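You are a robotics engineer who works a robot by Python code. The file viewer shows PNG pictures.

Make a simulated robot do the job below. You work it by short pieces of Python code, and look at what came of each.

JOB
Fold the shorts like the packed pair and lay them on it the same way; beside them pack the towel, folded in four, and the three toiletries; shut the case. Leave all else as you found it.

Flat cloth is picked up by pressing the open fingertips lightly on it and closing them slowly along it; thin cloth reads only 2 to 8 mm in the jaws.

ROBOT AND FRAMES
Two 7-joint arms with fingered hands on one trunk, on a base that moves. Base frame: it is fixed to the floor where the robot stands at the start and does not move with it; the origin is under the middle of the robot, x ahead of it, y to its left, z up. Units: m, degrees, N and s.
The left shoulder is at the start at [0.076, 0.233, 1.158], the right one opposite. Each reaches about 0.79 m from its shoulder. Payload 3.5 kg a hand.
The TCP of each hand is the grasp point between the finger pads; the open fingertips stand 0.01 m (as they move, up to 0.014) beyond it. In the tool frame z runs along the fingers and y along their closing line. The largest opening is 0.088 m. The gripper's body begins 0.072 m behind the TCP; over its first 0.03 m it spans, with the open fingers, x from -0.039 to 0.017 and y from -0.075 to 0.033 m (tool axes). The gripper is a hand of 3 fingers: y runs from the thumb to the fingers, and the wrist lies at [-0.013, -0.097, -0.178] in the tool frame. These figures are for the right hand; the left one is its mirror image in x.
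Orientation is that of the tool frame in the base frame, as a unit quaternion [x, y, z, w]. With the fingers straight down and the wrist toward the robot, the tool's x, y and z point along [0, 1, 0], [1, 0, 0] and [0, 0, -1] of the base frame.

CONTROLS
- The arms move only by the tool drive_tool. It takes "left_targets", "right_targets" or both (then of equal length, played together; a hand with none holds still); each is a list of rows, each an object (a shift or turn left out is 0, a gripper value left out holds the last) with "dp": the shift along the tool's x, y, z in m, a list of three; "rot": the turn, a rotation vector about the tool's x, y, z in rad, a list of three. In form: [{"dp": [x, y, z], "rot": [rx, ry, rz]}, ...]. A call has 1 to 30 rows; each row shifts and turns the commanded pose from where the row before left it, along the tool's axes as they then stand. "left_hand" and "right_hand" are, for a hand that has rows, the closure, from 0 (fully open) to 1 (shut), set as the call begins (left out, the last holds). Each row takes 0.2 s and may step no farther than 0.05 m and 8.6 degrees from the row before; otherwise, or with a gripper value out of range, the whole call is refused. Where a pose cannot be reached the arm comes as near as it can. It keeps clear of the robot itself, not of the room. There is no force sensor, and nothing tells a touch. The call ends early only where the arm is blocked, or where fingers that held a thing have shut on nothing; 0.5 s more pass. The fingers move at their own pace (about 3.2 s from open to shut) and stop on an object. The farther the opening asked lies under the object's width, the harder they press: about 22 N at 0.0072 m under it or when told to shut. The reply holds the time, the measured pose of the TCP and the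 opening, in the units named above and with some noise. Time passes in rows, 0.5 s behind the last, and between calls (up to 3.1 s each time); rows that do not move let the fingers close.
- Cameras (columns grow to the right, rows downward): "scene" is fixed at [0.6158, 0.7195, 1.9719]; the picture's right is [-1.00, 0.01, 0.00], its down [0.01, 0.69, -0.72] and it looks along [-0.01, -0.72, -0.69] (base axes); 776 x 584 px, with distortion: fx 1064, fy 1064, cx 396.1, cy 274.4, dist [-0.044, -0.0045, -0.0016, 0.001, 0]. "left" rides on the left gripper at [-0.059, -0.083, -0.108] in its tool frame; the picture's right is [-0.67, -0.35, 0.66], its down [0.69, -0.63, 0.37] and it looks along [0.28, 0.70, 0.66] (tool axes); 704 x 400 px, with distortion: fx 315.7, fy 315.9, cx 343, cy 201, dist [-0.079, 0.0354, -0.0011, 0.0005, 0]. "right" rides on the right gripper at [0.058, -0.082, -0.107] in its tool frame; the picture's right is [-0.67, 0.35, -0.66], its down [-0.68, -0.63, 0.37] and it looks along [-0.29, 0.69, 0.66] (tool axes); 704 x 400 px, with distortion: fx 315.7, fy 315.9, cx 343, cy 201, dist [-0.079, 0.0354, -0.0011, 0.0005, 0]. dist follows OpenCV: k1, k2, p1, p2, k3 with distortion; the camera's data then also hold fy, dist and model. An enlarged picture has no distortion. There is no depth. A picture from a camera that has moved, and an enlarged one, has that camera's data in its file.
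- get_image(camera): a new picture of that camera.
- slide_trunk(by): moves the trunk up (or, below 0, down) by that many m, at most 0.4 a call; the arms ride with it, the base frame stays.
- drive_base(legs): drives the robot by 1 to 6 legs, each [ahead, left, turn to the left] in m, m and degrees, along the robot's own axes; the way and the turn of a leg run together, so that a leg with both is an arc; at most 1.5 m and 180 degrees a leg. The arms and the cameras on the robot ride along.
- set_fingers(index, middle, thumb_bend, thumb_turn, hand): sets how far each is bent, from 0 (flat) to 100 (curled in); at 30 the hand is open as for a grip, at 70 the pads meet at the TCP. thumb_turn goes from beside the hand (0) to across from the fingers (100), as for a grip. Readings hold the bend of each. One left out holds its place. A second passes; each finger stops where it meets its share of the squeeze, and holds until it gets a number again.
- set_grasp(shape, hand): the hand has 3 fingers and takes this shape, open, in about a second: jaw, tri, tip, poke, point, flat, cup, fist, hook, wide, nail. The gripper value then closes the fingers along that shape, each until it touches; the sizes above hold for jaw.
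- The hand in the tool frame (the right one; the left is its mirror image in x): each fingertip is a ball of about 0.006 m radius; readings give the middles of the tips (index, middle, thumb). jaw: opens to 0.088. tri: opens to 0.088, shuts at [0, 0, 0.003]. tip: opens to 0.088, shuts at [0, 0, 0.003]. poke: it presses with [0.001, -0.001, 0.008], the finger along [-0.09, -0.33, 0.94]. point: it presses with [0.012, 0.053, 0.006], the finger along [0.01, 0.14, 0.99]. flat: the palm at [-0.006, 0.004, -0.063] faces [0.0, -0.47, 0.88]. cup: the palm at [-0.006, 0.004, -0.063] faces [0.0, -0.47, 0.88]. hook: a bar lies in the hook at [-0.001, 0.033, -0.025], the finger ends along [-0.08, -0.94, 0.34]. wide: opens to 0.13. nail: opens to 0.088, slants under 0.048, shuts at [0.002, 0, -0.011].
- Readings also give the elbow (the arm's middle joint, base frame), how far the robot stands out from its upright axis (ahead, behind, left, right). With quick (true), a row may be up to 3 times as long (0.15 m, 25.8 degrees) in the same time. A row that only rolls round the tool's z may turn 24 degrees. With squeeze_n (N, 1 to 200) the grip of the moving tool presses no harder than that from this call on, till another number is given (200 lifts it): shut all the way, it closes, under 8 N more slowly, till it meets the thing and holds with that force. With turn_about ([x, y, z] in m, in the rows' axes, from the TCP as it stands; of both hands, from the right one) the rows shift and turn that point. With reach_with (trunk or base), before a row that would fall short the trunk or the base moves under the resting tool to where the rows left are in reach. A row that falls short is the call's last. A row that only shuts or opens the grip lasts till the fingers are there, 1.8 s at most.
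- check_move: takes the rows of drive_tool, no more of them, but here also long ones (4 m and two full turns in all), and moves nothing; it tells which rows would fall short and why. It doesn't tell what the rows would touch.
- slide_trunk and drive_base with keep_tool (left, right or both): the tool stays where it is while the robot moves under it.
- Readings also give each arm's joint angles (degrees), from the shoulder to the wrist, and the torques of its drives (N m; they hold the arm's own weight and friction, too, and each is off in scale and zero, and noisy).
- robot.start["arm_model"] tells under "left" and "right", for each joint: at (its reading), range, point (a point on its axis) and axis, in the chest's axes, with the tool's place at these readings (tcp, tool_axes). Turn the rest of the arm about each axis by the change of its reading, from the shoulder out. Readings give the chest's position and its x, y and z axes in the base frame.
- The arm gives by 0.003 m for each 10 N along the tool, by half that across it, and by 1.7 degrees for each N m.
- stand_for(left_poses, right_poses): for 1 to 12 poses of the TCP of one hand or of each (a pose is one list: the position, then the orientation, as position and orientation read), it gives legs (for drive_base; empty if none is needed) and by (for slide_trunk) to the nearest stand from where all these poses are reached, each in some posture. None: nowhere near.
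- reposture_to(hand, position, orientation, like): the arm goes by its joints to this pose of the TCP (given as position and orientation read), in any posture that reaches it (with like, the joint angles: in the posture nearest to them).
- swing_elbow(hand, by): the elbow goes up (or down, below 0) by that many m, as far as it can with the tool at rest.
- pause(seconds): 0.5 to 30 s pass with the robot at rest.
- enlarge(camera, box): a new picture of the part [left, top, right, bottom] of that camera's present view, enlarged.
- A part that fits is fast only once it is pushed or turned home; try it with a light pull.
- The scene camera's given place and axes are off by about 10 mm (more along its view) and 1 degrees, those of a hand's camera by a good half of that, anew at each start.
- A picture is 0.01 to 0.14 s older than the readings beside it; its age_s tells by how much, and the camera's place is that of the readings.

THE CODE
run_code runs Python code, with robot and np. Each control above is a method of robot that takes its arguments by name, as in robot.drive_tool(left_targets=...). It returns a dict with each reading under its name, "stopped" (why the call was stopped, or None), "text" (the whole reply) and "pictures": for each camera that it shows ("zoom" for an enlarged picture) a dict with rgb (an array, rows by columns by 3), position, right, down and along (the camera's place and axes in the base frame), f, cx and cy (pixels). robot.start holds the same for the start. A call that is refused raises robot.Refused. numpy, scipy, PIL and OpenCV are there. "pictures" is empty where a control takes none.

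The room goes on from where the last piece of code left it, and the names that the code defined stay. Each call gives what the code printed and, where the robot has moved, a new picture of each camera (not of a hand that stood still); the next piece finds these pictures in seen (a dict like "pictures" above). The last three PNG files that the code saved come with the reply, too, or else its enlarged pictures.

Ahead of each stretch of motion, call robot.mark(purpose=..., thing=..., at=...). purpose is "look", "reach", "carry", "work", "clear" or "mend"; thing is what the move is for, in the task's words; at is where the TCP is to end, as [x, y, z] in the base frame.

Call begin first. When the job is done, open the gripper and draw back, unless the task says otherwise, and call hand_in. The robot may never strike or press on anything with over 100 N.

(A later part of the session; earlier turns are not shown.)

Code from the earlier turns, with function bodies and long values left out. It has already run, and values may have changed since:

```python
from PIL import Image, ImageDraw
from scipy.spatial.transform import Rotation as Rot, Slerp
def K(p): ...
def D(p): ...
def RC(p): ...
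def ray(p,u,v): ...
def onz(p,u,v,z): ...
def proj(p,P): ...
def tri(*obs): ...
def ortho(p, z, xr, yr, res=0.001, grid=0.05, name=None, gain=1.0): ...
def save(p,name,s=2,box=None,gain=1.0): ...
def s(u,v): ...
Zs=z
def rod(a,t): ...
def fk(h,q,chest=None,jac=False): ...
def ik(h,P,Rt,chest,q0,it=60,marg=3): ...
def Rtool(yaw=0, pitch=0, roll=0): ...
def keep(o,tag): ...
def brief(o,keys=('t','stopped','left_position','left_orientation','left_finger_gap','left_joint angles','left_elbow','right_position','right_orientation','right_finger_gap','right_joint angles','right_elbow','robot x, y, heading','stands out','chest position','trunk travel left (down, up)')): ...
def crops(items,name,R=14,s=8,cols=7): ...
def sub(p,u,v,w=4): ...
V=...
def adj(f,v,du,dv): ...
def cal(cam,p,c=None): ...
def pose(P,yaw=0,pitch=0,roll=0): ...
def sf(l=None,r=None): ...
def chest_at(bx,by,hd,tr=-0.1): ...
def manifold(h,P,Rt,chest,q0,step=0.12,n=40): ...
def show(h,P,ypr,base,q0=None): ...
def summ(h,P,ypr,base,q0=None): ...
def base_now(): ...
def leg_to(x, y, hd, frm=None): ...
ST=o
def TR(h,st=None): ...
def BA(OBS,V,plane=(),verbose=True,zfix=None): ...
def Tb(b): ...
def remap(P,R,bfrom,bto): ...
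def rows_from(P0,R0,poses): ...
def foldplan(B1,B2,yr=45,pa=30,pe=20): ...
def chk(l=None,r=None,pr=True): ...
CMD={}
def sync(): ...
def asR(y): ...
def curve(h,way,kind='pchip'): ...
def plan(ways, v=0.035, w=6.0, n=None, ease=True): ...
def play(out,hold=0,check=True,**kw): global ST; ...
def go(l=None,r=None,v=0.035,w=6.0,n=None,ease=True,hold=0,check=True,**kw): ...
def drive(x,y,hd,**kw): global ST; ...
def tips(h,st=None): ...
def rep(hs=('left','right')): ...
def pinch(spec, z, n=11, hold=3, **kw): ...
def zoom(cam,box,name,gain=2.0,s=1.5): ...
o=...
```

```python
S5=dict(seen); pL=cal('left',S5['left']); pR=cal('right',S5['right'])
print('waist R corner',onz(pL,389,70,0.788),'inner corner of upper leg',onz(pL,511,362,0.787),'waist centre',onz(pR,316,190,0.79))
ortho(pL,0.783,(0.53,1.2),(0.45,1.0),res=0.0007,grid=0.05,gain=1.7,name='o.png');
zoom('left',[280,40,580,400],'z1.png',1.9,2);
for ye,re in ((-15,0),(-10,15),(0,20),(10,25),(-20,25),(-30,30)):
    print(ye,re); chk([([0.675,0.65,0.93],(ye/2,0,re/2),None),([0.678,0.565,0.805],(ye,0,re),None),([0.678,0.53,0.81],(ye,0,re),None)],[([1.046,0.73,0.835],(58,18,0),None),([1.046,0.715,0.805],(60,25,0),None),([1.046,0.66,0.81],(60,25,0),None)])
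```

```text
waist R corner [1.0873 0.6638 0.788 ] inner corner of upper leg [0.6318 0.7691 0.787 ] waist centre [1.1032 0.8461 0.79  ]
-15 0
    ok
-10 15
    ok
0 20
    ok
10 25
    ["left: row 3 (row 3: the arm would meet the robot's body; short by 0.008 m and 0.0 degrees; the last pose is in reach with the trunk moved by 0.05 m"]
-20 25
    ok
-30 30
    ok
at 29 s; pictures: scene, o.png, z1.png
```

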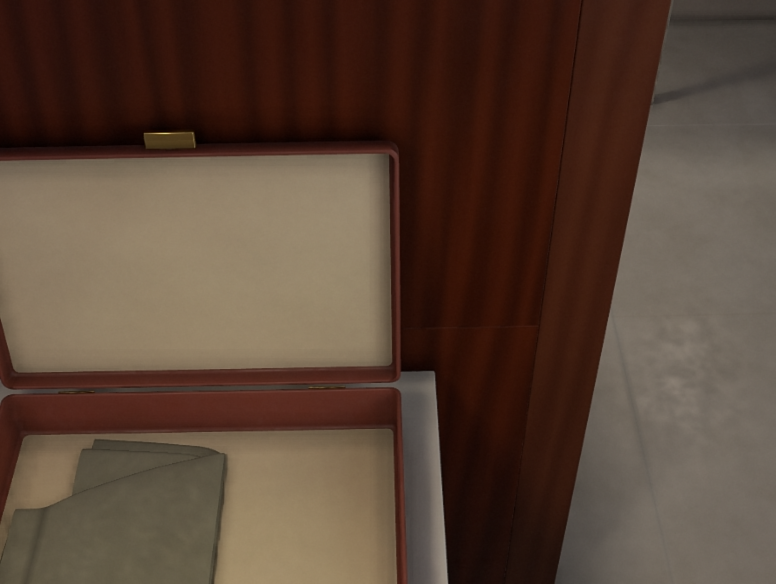

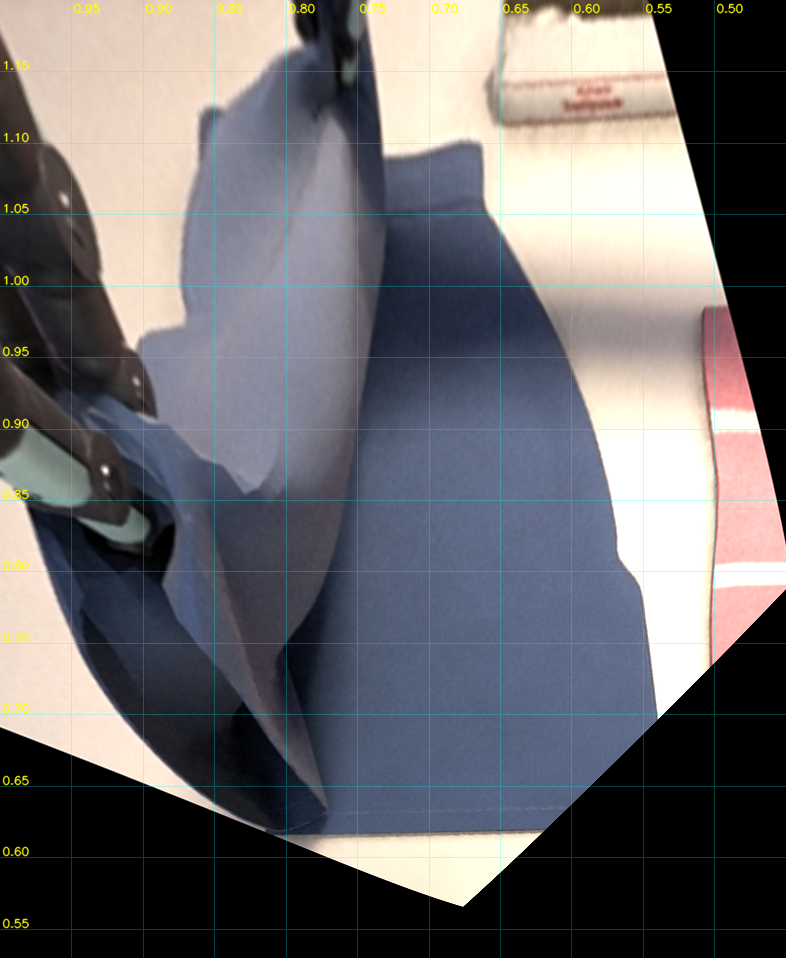

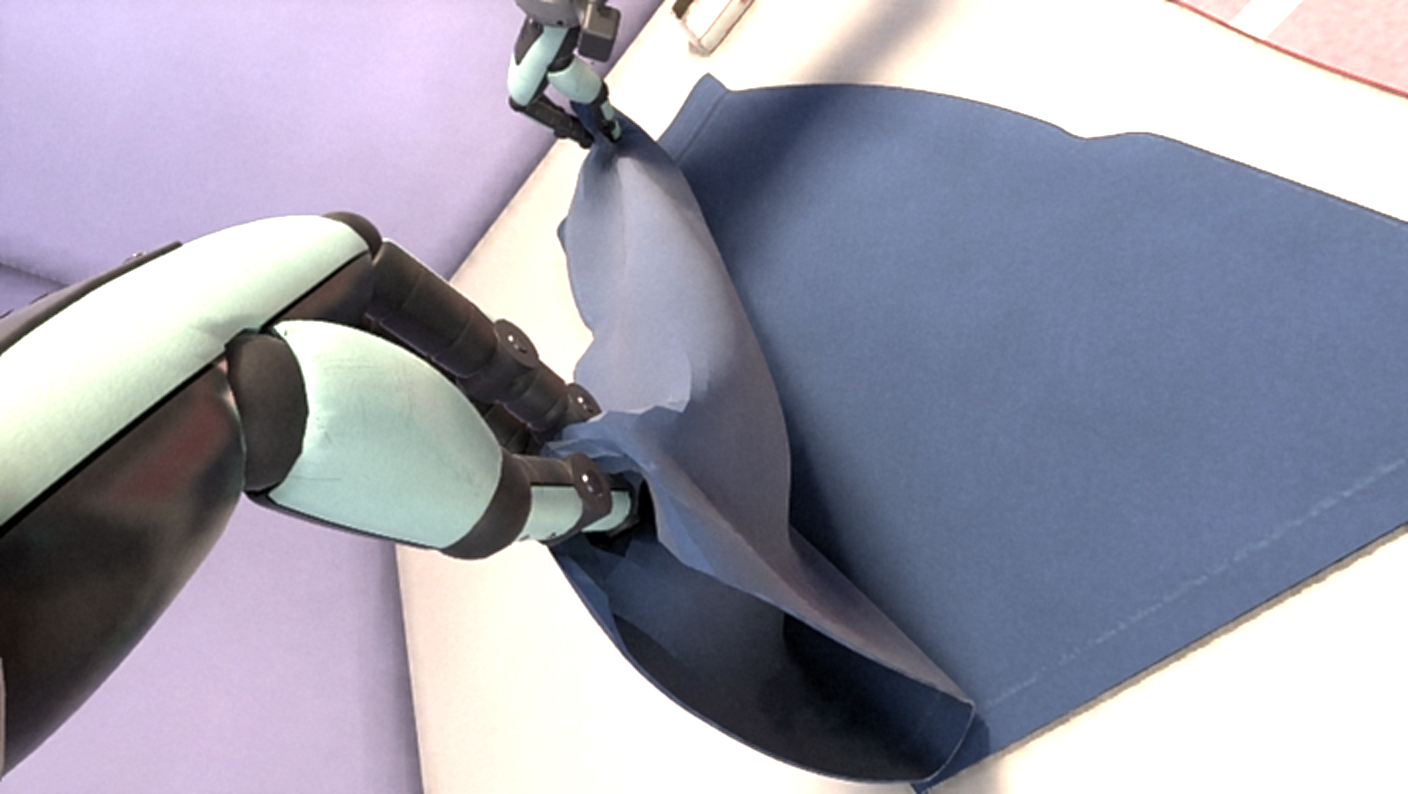

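```python
robot.mark(purpose='work',thing='shorts',at=[0.672,0.568,0.81])
o=go([([0.672,0.66,0.945],(-5,0,15)),([0.672,0.595,0.87],(-10,0,22)),([0.672,0.568,0.812],(-12,0,25))],
     [([1.047,0.735,0.845],(58,15,0)),([1.048,0.725,0.828],(60,20,0)),([1.049,0.718,0.81],(60,22,0))],v=0.025)
```

```text
left at [0.6723 0.5676 0.8124] err mm [ 0.3 -0.4  0.4] deg 0.3 gap 0.0 q [109.8, 8.4, -84.7, 115.3, 66.3, -89.3, 77.7] elbow [0.401, 0.757, 1.034]
right at [1.0485 0.7177 0.8108] err mm [-0.5 -0.3  0.8] deg 0.4 gap 0.0 q [58.0, 99.4, -64.5, 101.8, -165.5, 27.5, -99.8] elbow [0.935, 0.318, 1.068]
["left joints allow a turn about the tool's z of: [90.0, -40.0]", "right joints allow a turn about the tool's z of: [10.0, -20.0]"]
at 32 s; pictures: scene, right, left
```

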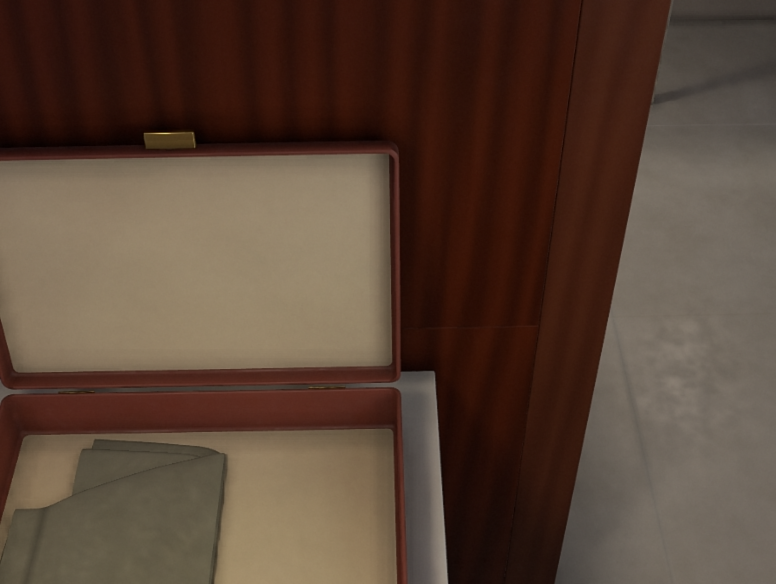

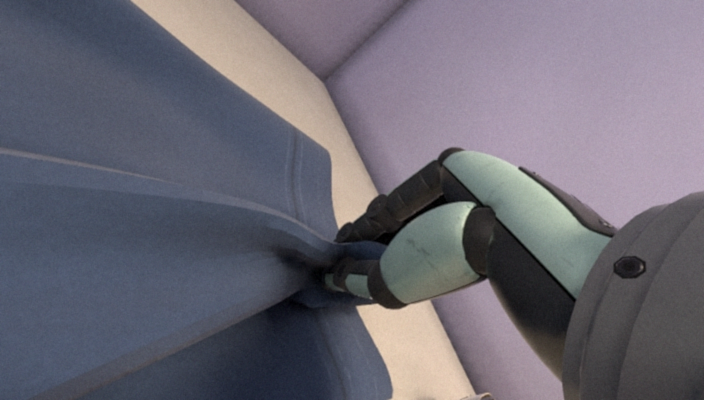

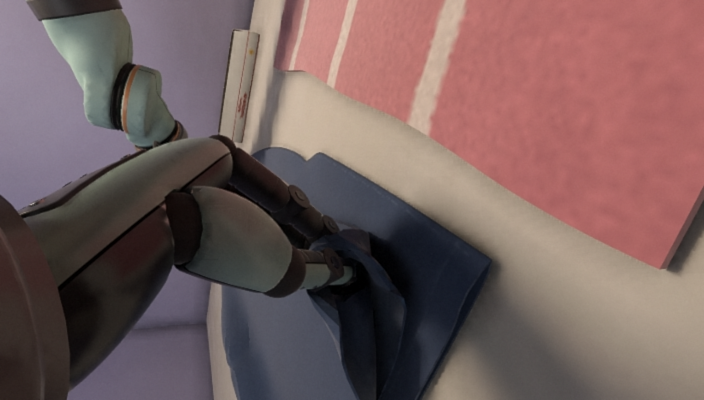

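```python
S6=dict(seen); pL=cal('left',S6['left']); pR=cal('right',S6['right'])
print('fold at waist',onz(pR,331,152,0.795),onz(pR,297,126,0.795),onz(pR,140,3,0.795),'lower waist corner',onz(pR,392,398,0.79),'lower hem corner',onz(pL,491,259,0.786))
a=ortho(pR,0.793,(0.7,1.2),(0.5,0.95),res=0.0007,grid=0.05,gain=1.6)
b=ortho(pL,0.788,(0.55,1.05),(0.45,0.95),res=0.0007,grid=0.05,gain=1.9)
Image.fromarray(np.hstack([a[:714],b[:714]])).save('o.png')
zoom('left',[200,120,520,400],'z1.png',2.6,1.8);
```

```text
fold at waist [1.1158 0.873  0.795 ] [1.07   0.8744 0.795 ] [0.9348 0.8836 0.795 ] lower waist corner [1.0881 0.66   0.79  ] lower hem corner [0.6212 0.5284 0.786 ]
at 32 s; pictures: o.png, z1.png
```

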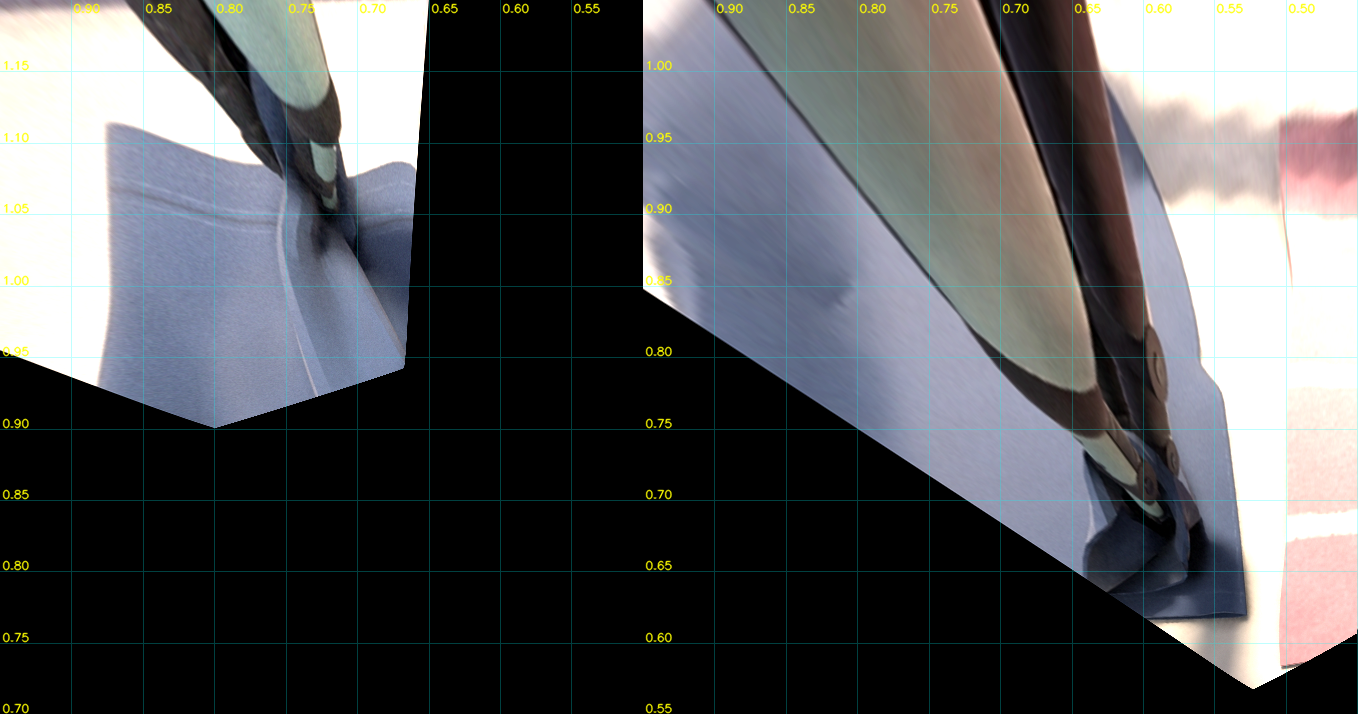

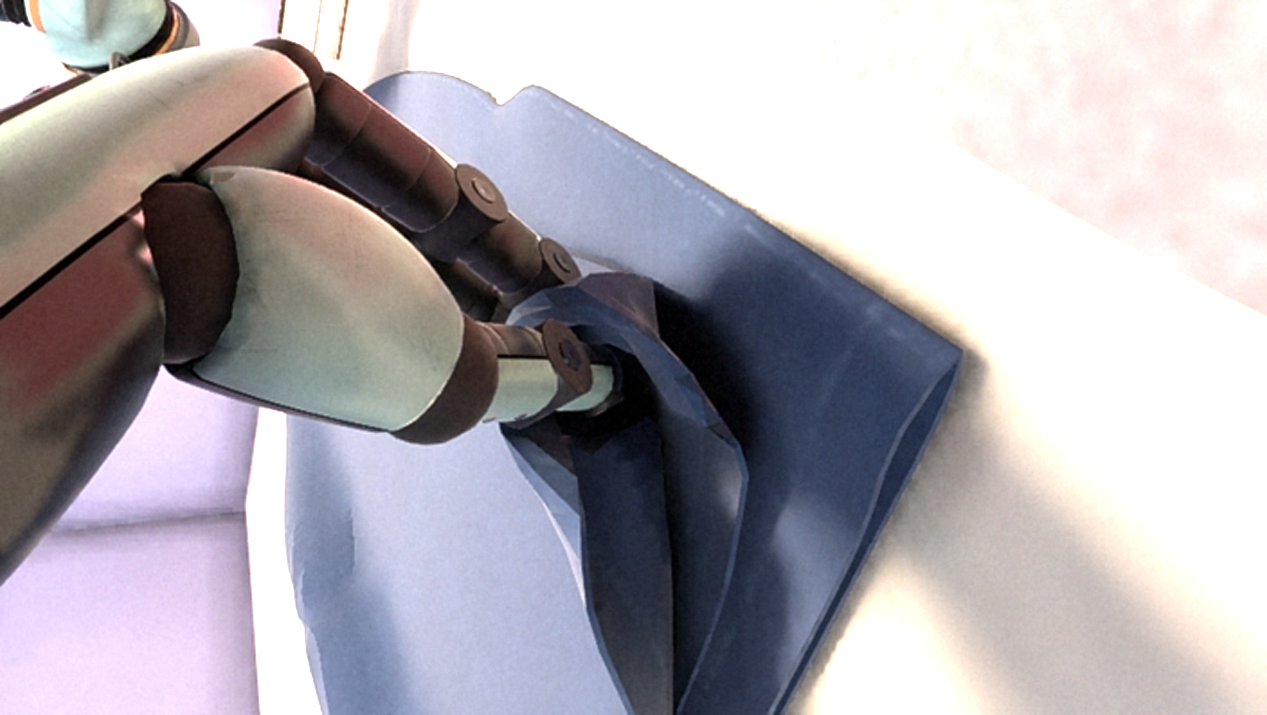

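```python
robot.mark(purpose='clear',thing='shorts',at=[0.64,0.56,0.97])
o=go([([0.665,0.566,0.812],(-12,0,24)),([0.652,0.562,0.814],(-12,0,22)),([0.64,0.555,0.825],(-10,0,18))],
     [([1.05,0.705,0.81],(60,16,0)),([1.055,0.68,0.81],(60,10,0)),([1.058,0.635,0.814],(60,8,0))],n=9,left_hand=0.45,right_hand=0.6)
if o is not None and not o['stopped']:
    o=go([([0.635,0.56,0.87],(-8,0,12)),([0.65,0.60,0.99],(-5,0,0))],[([1.05,0.625,0.86],(58,6,0)),([1.0,0.62,0.96],(55,5,0))],v=0.035,right_hand=0.3,left_hand=0.3)
```

```text
left at [0.6414 0.5544 0.8243] err mm [ 1.4 -0.6 -0.7] deg 0.2 gap 0.0477 q [109.7, 12.0, -82.1, 122.0, 71.6, -90.4, 83.2] elbow [0.387, 0.769, 1.04]
right at [1.0581 0.635  0.8143] err mm [0.1 0.  0.3] deg 0.4 gap 0.0347 q [66.8, 110.9, -76.5, 103.8, -116.3, 23.2, -141.5] elbow [0.919, 0.281, 1.113]
["left joints allow a turn about the tool's z of: [110.0, -30.0]", "right joints allow a turn about the tool's z of: [360.0, 0.0]"]
left at [0.6509 0.5993 0.9903] err mm [ 0.9 -0.7  0.3] deg 0.1 gap 0.061 q [117.5, 26.4, -59.6, 110.8, 107.2, -84.3, 65.8] elbow [0.332, 0.793, 1.114]
right at [1.0005 0.6192 0.96  ] err mm [ 0.5 -0.8  0. ] deg 0.4 gap 0.0617 q [75.0, 123.6, -59.1, 116.2, -107.4, 54.7, -153.6] elbow [0.885, 0.236, 1.158]
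["left joints allow a turn about the tool's z of: [90.0, -70.0]", "right joints allow a turn about the tool's z of: [340.0, -10.0]"]
at 37 s; pictures: scene, right, left
```

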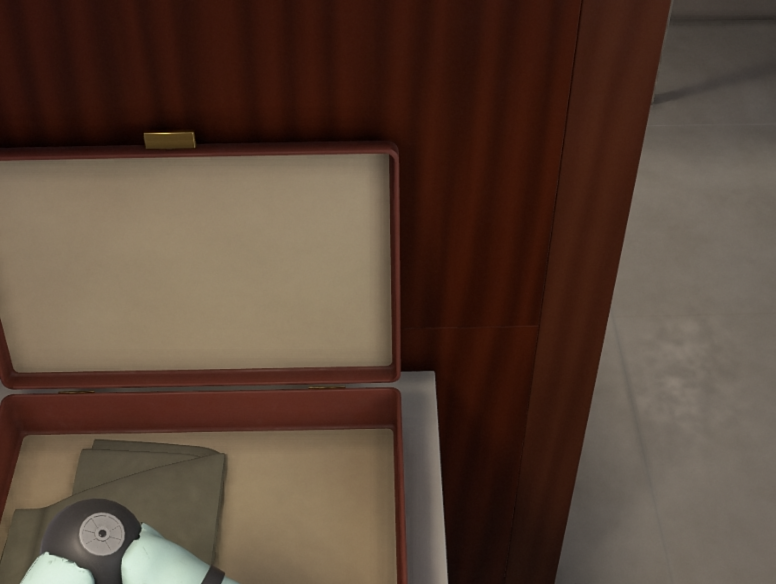

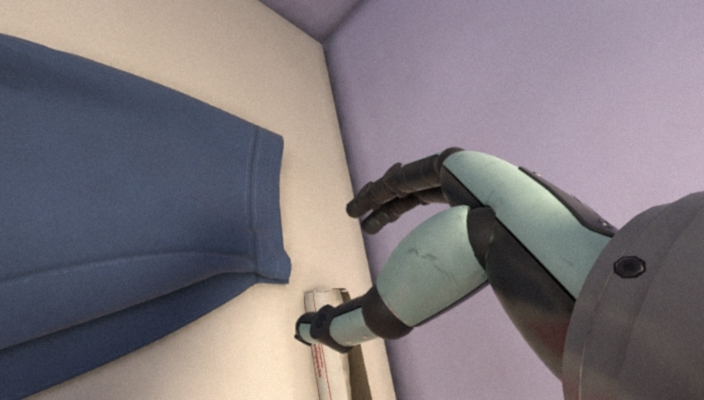

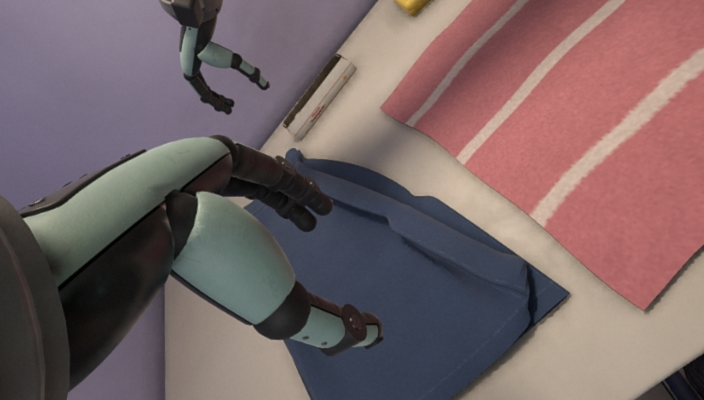

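```python
S7=dict(seen); pL=cal('left',S7['left']); pR=cal('right',S7['right'])
zl=zoom('left',[270,130,590,400],'z1.png',2.2,2)
a=ortho(pR,0.795,(0.55,1.17),(0.48,0.93),res=0.0007,grid=0.05,gain=1.6)
b=ortho(cal('left',zl),0.795,(0.55,1.17),(0.48,0.93),res=0.0007,grid=0.05,gain=2.0)
Image.fromarray(np.hstack([a,b])).save('o.png')
zr=zoom('right',[0,120,330,400],'z2.png',1.9,1.8)
```

```text
at 37 s; pictures: z1.png, o.png, z2.png
```

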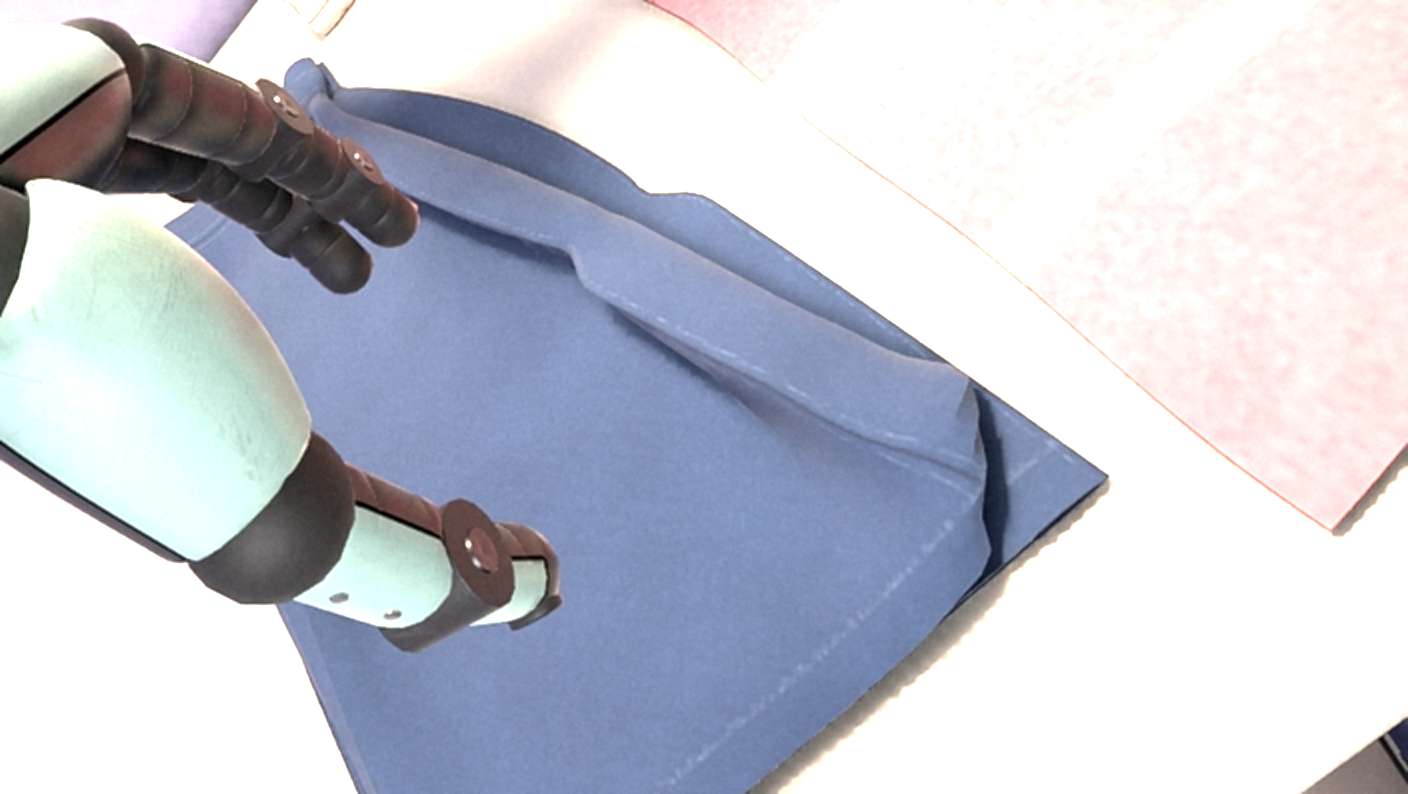

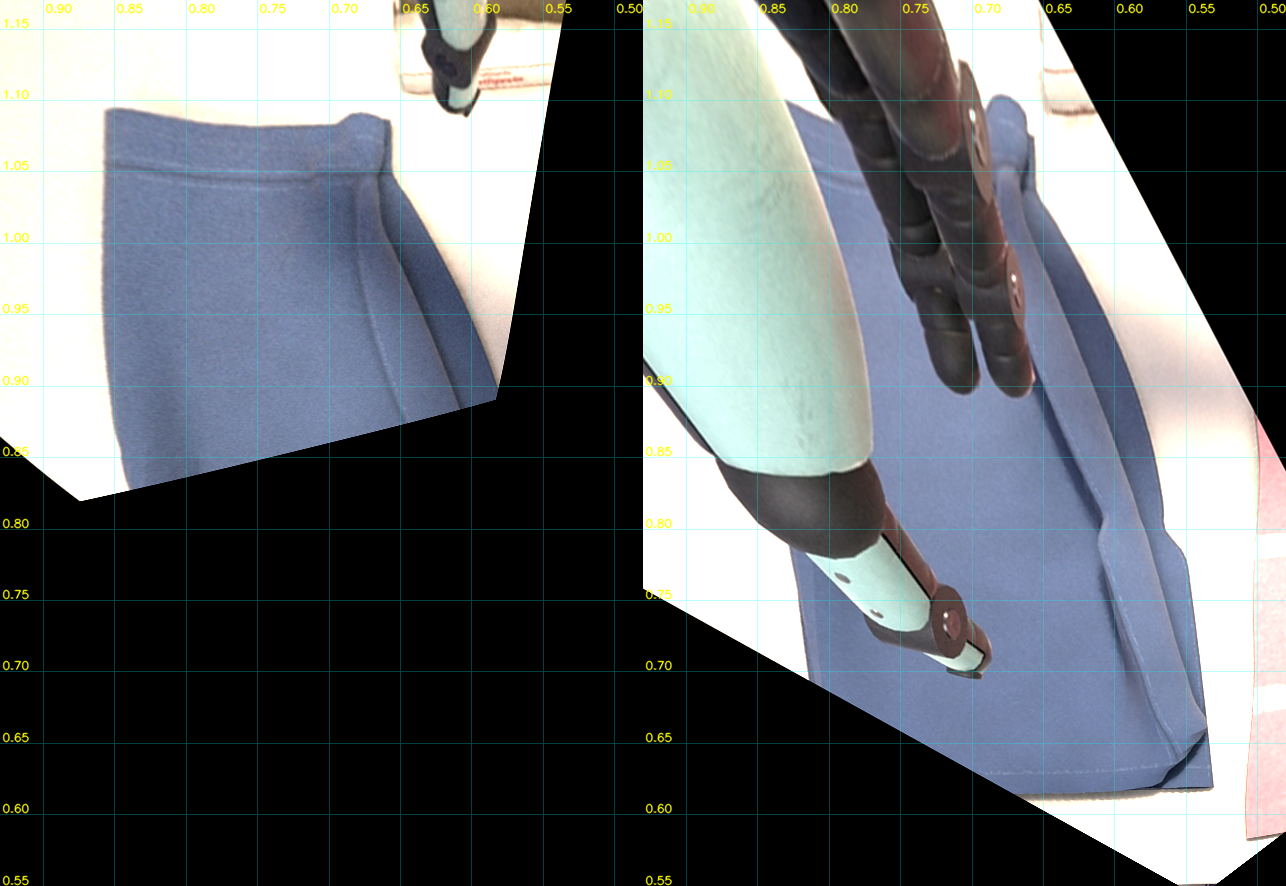

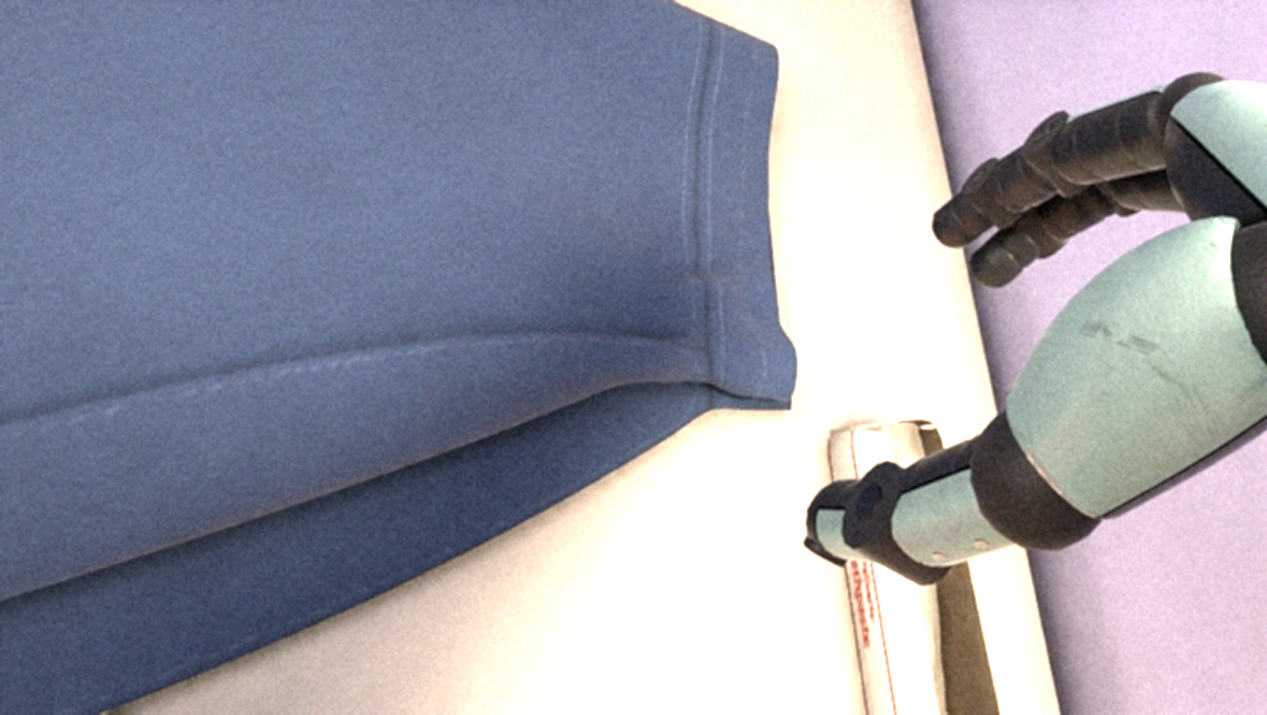

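```python
robot.mark(purpose='work',thing='shorts',at=[0.81,0.53,0.80])
wl=[([0.76,0.68,0.87],(10,0,-8)),([0.785,0.675,0.803],(14,0,-10)),([0.792,0.63,0.799],(14,0,-10)),([0.802,0.57,0.799],(14,0,-10)),([0.81,0.525,0.802],(14,0,-10)),([0.79,0.52,0.86],(10,0,-5)),([0.72,0.58,0.97],(5,0,0))]
chk([(p,y,None) for p,y in wl])
p1=plan({'left':wl[:2]},v=0.035,ease=False); c0=CMD['left']; CMD['left']=p1['left'][-1]
p2=plan({'left':wl[2:5]},v=0.018,ease=False); CMD['left']=p2['left'][-1]
p3=plan({'left':wl[5:]},v=0.035,ease=False); CMD['left']=c0
o=play({'left':p1['left']+p2['left']+p3['left']},left_hand=0.0)
```

```text
["left: row 5, 6 (row 5: the arm would meet the robot's body; short by 0.034 m and 0.0 degrees"]
NOT MOVED ["left hand would fall short: row 16, 17 (row 16: the arm would meet the robot's body; short by 0.008 m and 0.0 degrees; another posture of the arm reaches the last pose; with reach_with the robot looks for a place from which the rows are in reach)"]
at 37 s; pictures: scene
```

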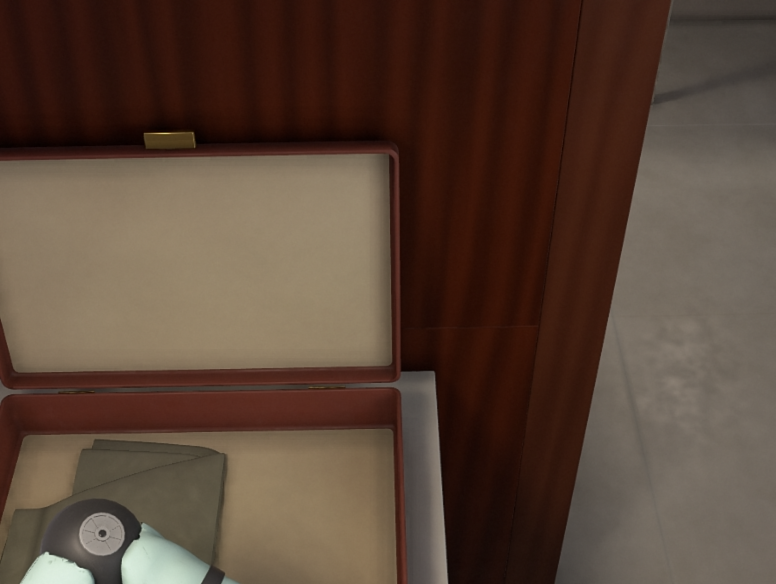

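```python
cL0,cR0,cS,cR1,cR2=cal(*V['L0']),cal(*V['R0']),cal(*V['S']),cal(*V['R1']),cal(*V['R2'])
def l(u,v): return (cL0,u/2,v/2)
def r(u,v): return (cR0,u/2,v/2)
def s(u,v): return (cS,u/1.6,v/1.6)
print('rim near left',tri(l(845,592),r(176,66),(cR1,257,279),(cR2,282,268)))
print('rim far left',tri(l(627,248),(cR1,358,130),(cR2,383,113)))
print('rim far right',tri(l(826,27),r(675,152)))
print('rim near right',tri(l(1308,212),r(478,350),s(638,622)))
print('bottom near left',tri(l(908,613),r(166,136)))
print('lid top near (rim)',tri(r(815,220),s(635,243)))
print('lid top near (back)',tri(r(835,243),s(630,227)))
print('lid bottom near (rim)',tri(r(497,357),s(636,608),l(1325,190)))
print('latch centre',tri(r(886,99),s(272,224)))
print('floor far right',tri(l(850,84),(cal('scene',Zs),104/1.3,174/1.3)))
print('wardrobe',onz(cR0,228/2,735/2,0),onz(cR0,320/2,600/2,0))
zs=zoom('scene',[110,110,230,190],'z1.png',1.8,1.3)
zs2=zoom('scene',[290,340,450,450],'z2.png',1.8,1.3)
```

```text
rim near left (array([0.6103, 0.1715, 0.8365]), [0.0184, 0.021, 0.0178, 0.0215])
rim far left (array([1.1427, 0.175 , 0.8556]), [0.0007, 0.0027, 0.0025])
rim far right (array([ 1.1602, -0.1713,  0.8518]), [0.0034, 0.0034])
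rim near right (array([ 0.6187, -0.1756,  0.8661]), [0.0036, 0.003, 0.0008])
bottom near left (array([0.6085, 0.154 , 0.7872]), [0.0005, 0.0005])
lid top near (rim) (array([ 0.6211, -0.2617,  1.2012]), [0.0018, 0.0018])
lid top near (back) (array([ 0.6249, -0.2828,  1.2001]), [0.0021, 0.0021])
lid bottom near (rim) (array([ 0.6225, -0.1901,  0.8685]), [0.0021, 0.0029, 0.0032])
latch centre (array([ 0.887 , -0.2684,  1.2133]), [0.0018, 0.0018])
floor far right (array([ 1.1353, -0.1526,  0.7864]), [0.0007, 0.0007])
wardrobe [ 0.3207 -0.3254  0.    ] [ 0.5686 -0.294   0.    ]
at 37 s; pictures: z1.png, z2.png
```

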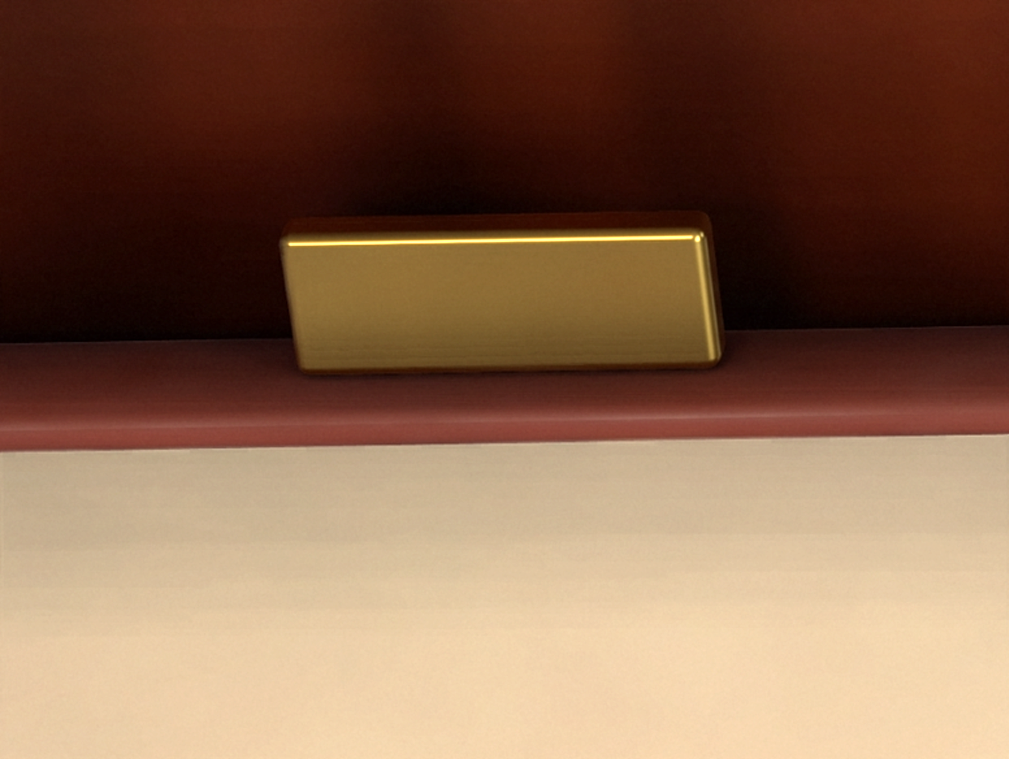

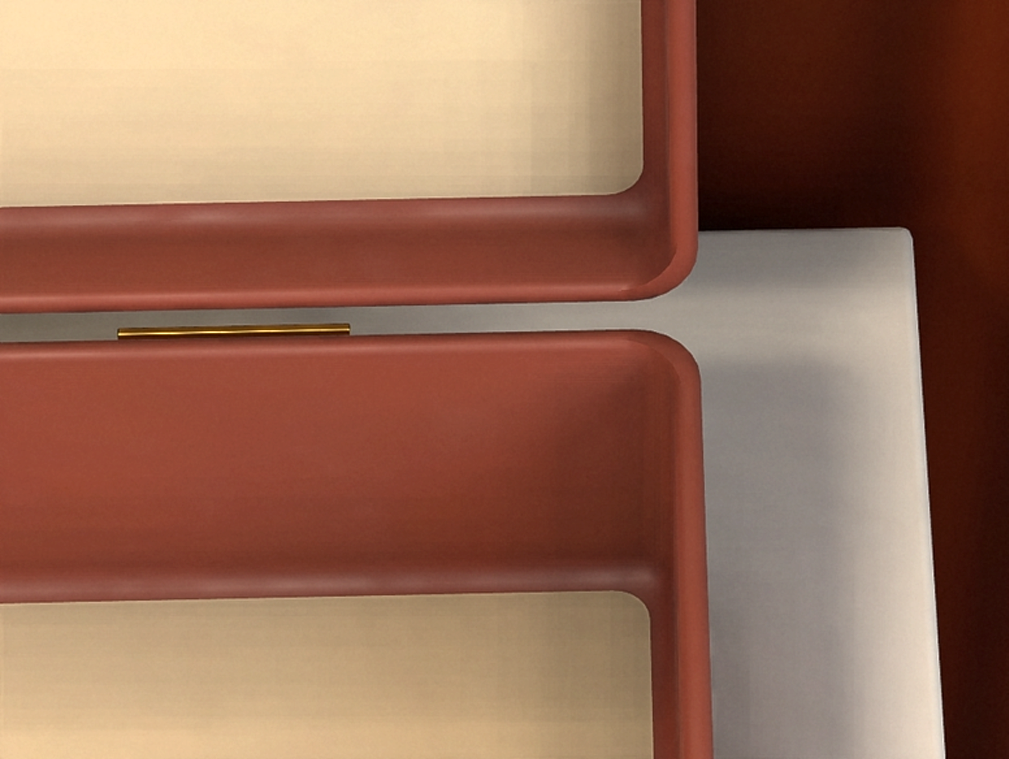

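```python
def track(h,q0,seq,tr=-0.1,marg=1):
    # seq: list of (P,R,base); returns postures along straight segments in the robot's frame
    q=np.array(q0,float); c0=chest_at(0,0,0,tr); P0,R0,_=fk(h,q,c0); out=[]
    for P,R,b in seq:
        b=base_now() if b is None else b
        Pl,Rl=remap(P,asR(R),b,(0,0,0)); n=int(max(np.linalg.norm(Pl-P0)/0.015,Rot.from_matrix(R0.T@Rl).magnitude()/0.06,1))
        sl=Slerp([0,1],Rot.from_matrix([R0,Rl])); worst=0
        for i in range(1,n+1):
            q,e,ea,pts=ik(h,P0+(Pl-P0)*i/n,sl(i/n).as_matrix(),c0,q,it=25,marg=marg); worst=max(worst,e)
        t,Rb=Tb(b); out.append((q.copy(),worst,pts@Rb.T+t)); P0,R0=Pl,Rl
    return out
def ptrack(h,seq,q0=None,tr=-0.1):
    q0=np.radians(ST[h+'_joint angles']) if q0 is None else q0
    for (P,R,b),(q,e,pts) in zip(seq,track(h,q0,seq,tr)):
        print('   ',h[0],np.round(P,3),R if np.ndim(R)==1 else '',np.round(np.degrees(q)).astype(int),'miss %.3f'%e if e>0.002 else '','elbow',pts[3].round(2),'wrist',pts[5].round(2))
    return q
b1=(0.3709,0.5662,68.4); b2=(0.372,0.3307,68.6)
ptrack('left',[([0.637,1.14,0.798],(3,0,15),b1),([0.669,0.98,1.015],(3,0,5),b1),([0.672,0.568,0.812],(-12,0,25),b2),([0.65,0.60,0.99],(-5,0,0),b2)],np.radians([104.8,36.5,-65.5,95.0,91.1,-78.2,38.2]))
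print('true [90,34,-66,82,80,-63,17] [117,32,-60,92,110,-86,48] [110,8,-85,115,66,-89,78] [117,26,-60,111,107,-84,66]')
ptrack('right',[([1.057,1.031,0.798],(54,0,0),b1),([1.043,0.982,0.852],(56,10,0),b1),([1.049,0.718,0.81],(60,22,0),b2),([1.0,0.62,0.96],(55,5,0),b2)],np.radians([91.9,90.0,-74.1,84.6,-117.3,64.8,-161.3]))
print('true [83,78,-75,70,-117,52,-158] [79,95,-72,94,-128,46,-141] [58,99,-64,102,-165,27,-100] [75,124,-59,116,-107,55,-154]')
B3=(0.30,0.64,5); B4=(0.38,0.30,-30)
for yw in (0,-15):
  print('yaw',yw)
  ptrack('left',[([0.84,0.835,0.9],(yw,0,0),B3),([0.84,0.835,0.79],(yw,0,0),B3),([0.84,0.835,1.15],(yw,25,0),B3),([0.98,0.135,1.15],(yw,35,0),B4),([1.08,0.135,1.05],(yw,35,0),B4),([0.86,0.135,0.83],(yw,30,0),B4)])
  ptrack('right',[([0.84,0.60,0.9],(yw,0,0),B3),([0.84,0.60,0.79],(yw,0,0),B3),([0.84,0.60,1.15],(yw,25,0),B3),([0.98,-0.10,1.15],(yw,35,0),B4),([1.08,-0.10,1.05],(yw,35,0),B4),([0.86,-0.10,0.83],(yw,30,0),B4)])
```

```text
l [0.637 1.14  0.798] (3, 0, 15) [ 91  33 -67  80  81 -62  16]  elbow [0.26 1.05 0.98] wrist [0.54 1.1  0.97]
    l [0.669 0.98  1.015] (3, 0, 5) [117  32 -62  91 110 -84  46]  elbow [0.3  1.04 1.12] wrist [0.57 0.97 1.19]
    l [0.672 0.568 0.812] (-12, 0, 25) [109   8 -85 113  66 -88  76]  elbow [0.4  0.75 1.03] wrist [0.56 0.53 0.98]
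    l [0.65 0.6  0.99] (-5, 0, 0) [118  26 -61 109 107 -82  64]  elbow [0.33 0.79 1.12] wrist [0.55 0.62 1.17]
true [90,34,-66,82,80,-63,17] [117,32,-60,92,110,-86,48] [110,8,-85,115,66,-89,78] [117,26,-60,111,107,-84,66]
    r [1.057 1.031 0.798] (54, 0, 0) [  83   76  -76   67 -116   52 -160]  elbow [0.92 0.68 1.04] wrist [1.01 0.95 0.98]
    r [1.043 0.982 0.852] (56, 10, 0) [  80   94  -73   92 -127   45 -142]  elbow [0.93 0.6  1.08] wrist [0.98 0.87 1.01]
    r [1.049 0.718 0.81 ] (60, 22, 0) [  58   98  -65   99 -163   26 -102]  elbow [0.93 0.32 1.06] wrist [0.98 0.58 0.94]
    r [1.   0.62 0.96] (55, 5, 0) [  75  122  -59  114 -107   55 -155]  elbow [0.89 0.24 1.15] wrist [0.95 0.52 1.13]
true [83,78,-75,70,-117,52,-158] [79,95,-72,94,-128,46,-141] [58,99,-64,102,-165,27,-100] [75,124,-59,116,-107,55,-154]
yaw 0
    l [0.84  0.835 0.9  ] (0, 0, 0) [ 99  69 -70 119  90 -90  99]  elbow [0.61 1.1  1.08] wrist [0.74 0.85 1.08]
    l [0.84  0.835 0.79 ] (0, 0, 0) [ 86  64 -75 118  70 -82 102]  elbow [0.61 1.1  1.02] wrist [0.74 0.85 0.97]
    l [0.84  0.835 1.15 ] (0, 25, 0) [ 121   74  -59  116   98 -101   97]  elbow [0.57 1.1  1.17] wrist [0.68 0.85 1.27]
    l [0.98  0.135 1.15 ] (0, 35, 0) [ 135   58  -82  105  101 -135  142]  elbow [0.85 0.43 1.21] wrist [0.8  0.15 1.24]
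    l [1.08  0.135 1.05 ] (0, 35, 0) [ 117   59  -82   98   73 -114  129]  elbow [0.89 0.43 1.14] wrist [0.9  0.15 1.14]
    l [0.86  0.135 0.83 ] (0, 30, 0) [  71   39  -67  124   72 -163  171] miss 0.039 elbow [0.87 0.42 0.9 ] wrist [0.73 0.17 0.92]
    r [0.84 0.6  0.9 ] (0, 0, 0) [  99   55  -66  119 -159  114 -130]  elbow [0.72 0.3  1.06] wrist [0.74 0.59 1.08]
    r [0.84 0.6  0.79] (0, 0, 0) [  96   52  -84  117 -163   97 -111]  elbow [0.72 0.31 1.03] wrist [0.74 0.59 0.97]
    r [0.84 0.6  1.15] (0, 25, 0) [ 137   63  -73  115 -151  115 -134]  elbow [0.66 0.31 1.22] wrist [0.68 0.59 1.27]
    r [ 0.98 -0.1   1.15] (0, 35, 0) [ 112   51  -57   76 -127   56 -166]  elbow [ 0.55 -0.19  1.12] wrist [ 0.8  -0.11  1.24]
    r [ 1.08 -0.1   1.05] (0, 35, 0) [ 112   33  -70   47 -113   34 -171]  elbow [ 0.62 -0.13  1.09] wrist [ 0.9  -0.11  1.14]
    r [ 0.86 -0.1   0.83] (0, 30, 0) [  51   49  -32  112 -163   54 -162] miss 0.003 elbow [ 0.42 -0.21  0.87] wrist [ 0.69 -0.12  0.94]
yaw -15
    l [0.84  0.835 0.9  ] (-15, 0, 0) [ 92  71 -63 117  91 -81  76]  elbow [0.59 1.11 1.06] wrist [0.75 0.87 1.08]
    l [0.84  0.835 0.79 ] (-15, 0, 0) [ 79  66 -66 116  71 -72  77]  elbow [0.59 1.11 1.  ] wrist [0.75 0.87 0.97]
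    l [0.84  0.835 1.15 ] (-15, 25, 0) [112  78 -49 114 100 -86  74]  elbow [0.56 1.12 1.14] wrist [0.69 0.89 1.27]
    l [0.98  0.135 1.15 ] (-15, 35, 0) [ 123   65  -67  112   88 -120  121]  elbow [0.87 0.47 1.17] wrist [0.81 0.19 1.24]
    l [1.08  0.135 1.05 ] (-15, 35, 0) [107  66 -70 104  62 -96 110]  elbow [0.89 0.48 1.11] wrist [0.91 0.19 1.14]
    l [0.86  0.135 0.83 ] (-15, 30, 0) [  76   42  -73  133   75 -163  171] miss 0.004 elbow [0.88 0.42 0.92] wrist [0.7  0.19 0.93]
    r [0.84 0.6  0.9 ] (-15, 0, 0) [ 104   51  -71  116 -163  125 -120]  elbow [0.73 0.33 1.07] wrist [0.74 0.61 1.08]
    r [0.84 0.6  0.79] (-15, 0, 0) [ 101   48  -88  114 -163  107 -101]  elbow [0.73 0.34 1.04] wrist [0.74 0.61 0.97]
    r [0.84 0.6  1.15] (-15, 25, 0) [ 146   56  -85  109 -153  127 -128]  elbow [0.65 0.34 1.25] wrist [0.68 0.63 1.27]
    r [ 0.98 -0.1   1.15] (-15, 35, 0) [ 119   50  -67   80 -145   66 -145]  elbow [ 0.55 -0.18  1.15] wrist [ 0.8  -0.07  1.24]
    r [ 1.08 -0.1   1.05] (-15, 35, 0) [ 112   31  -67   52 -148   49 -143]  elbow [ 0.62 -0.12  1.09] wrist [ 0.9  -0.07  1.14]
    r [ 0.86 -0.1   0.83] (-15, 30, 0) [  70   65  -54  112 -163   58 -133] miss 0.047 elbow [ 0.43 -0.25  0.97] wrist [ 0.69 -0.13  0.97]
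at 37 s; pictures: none, as the robot has not moved
```

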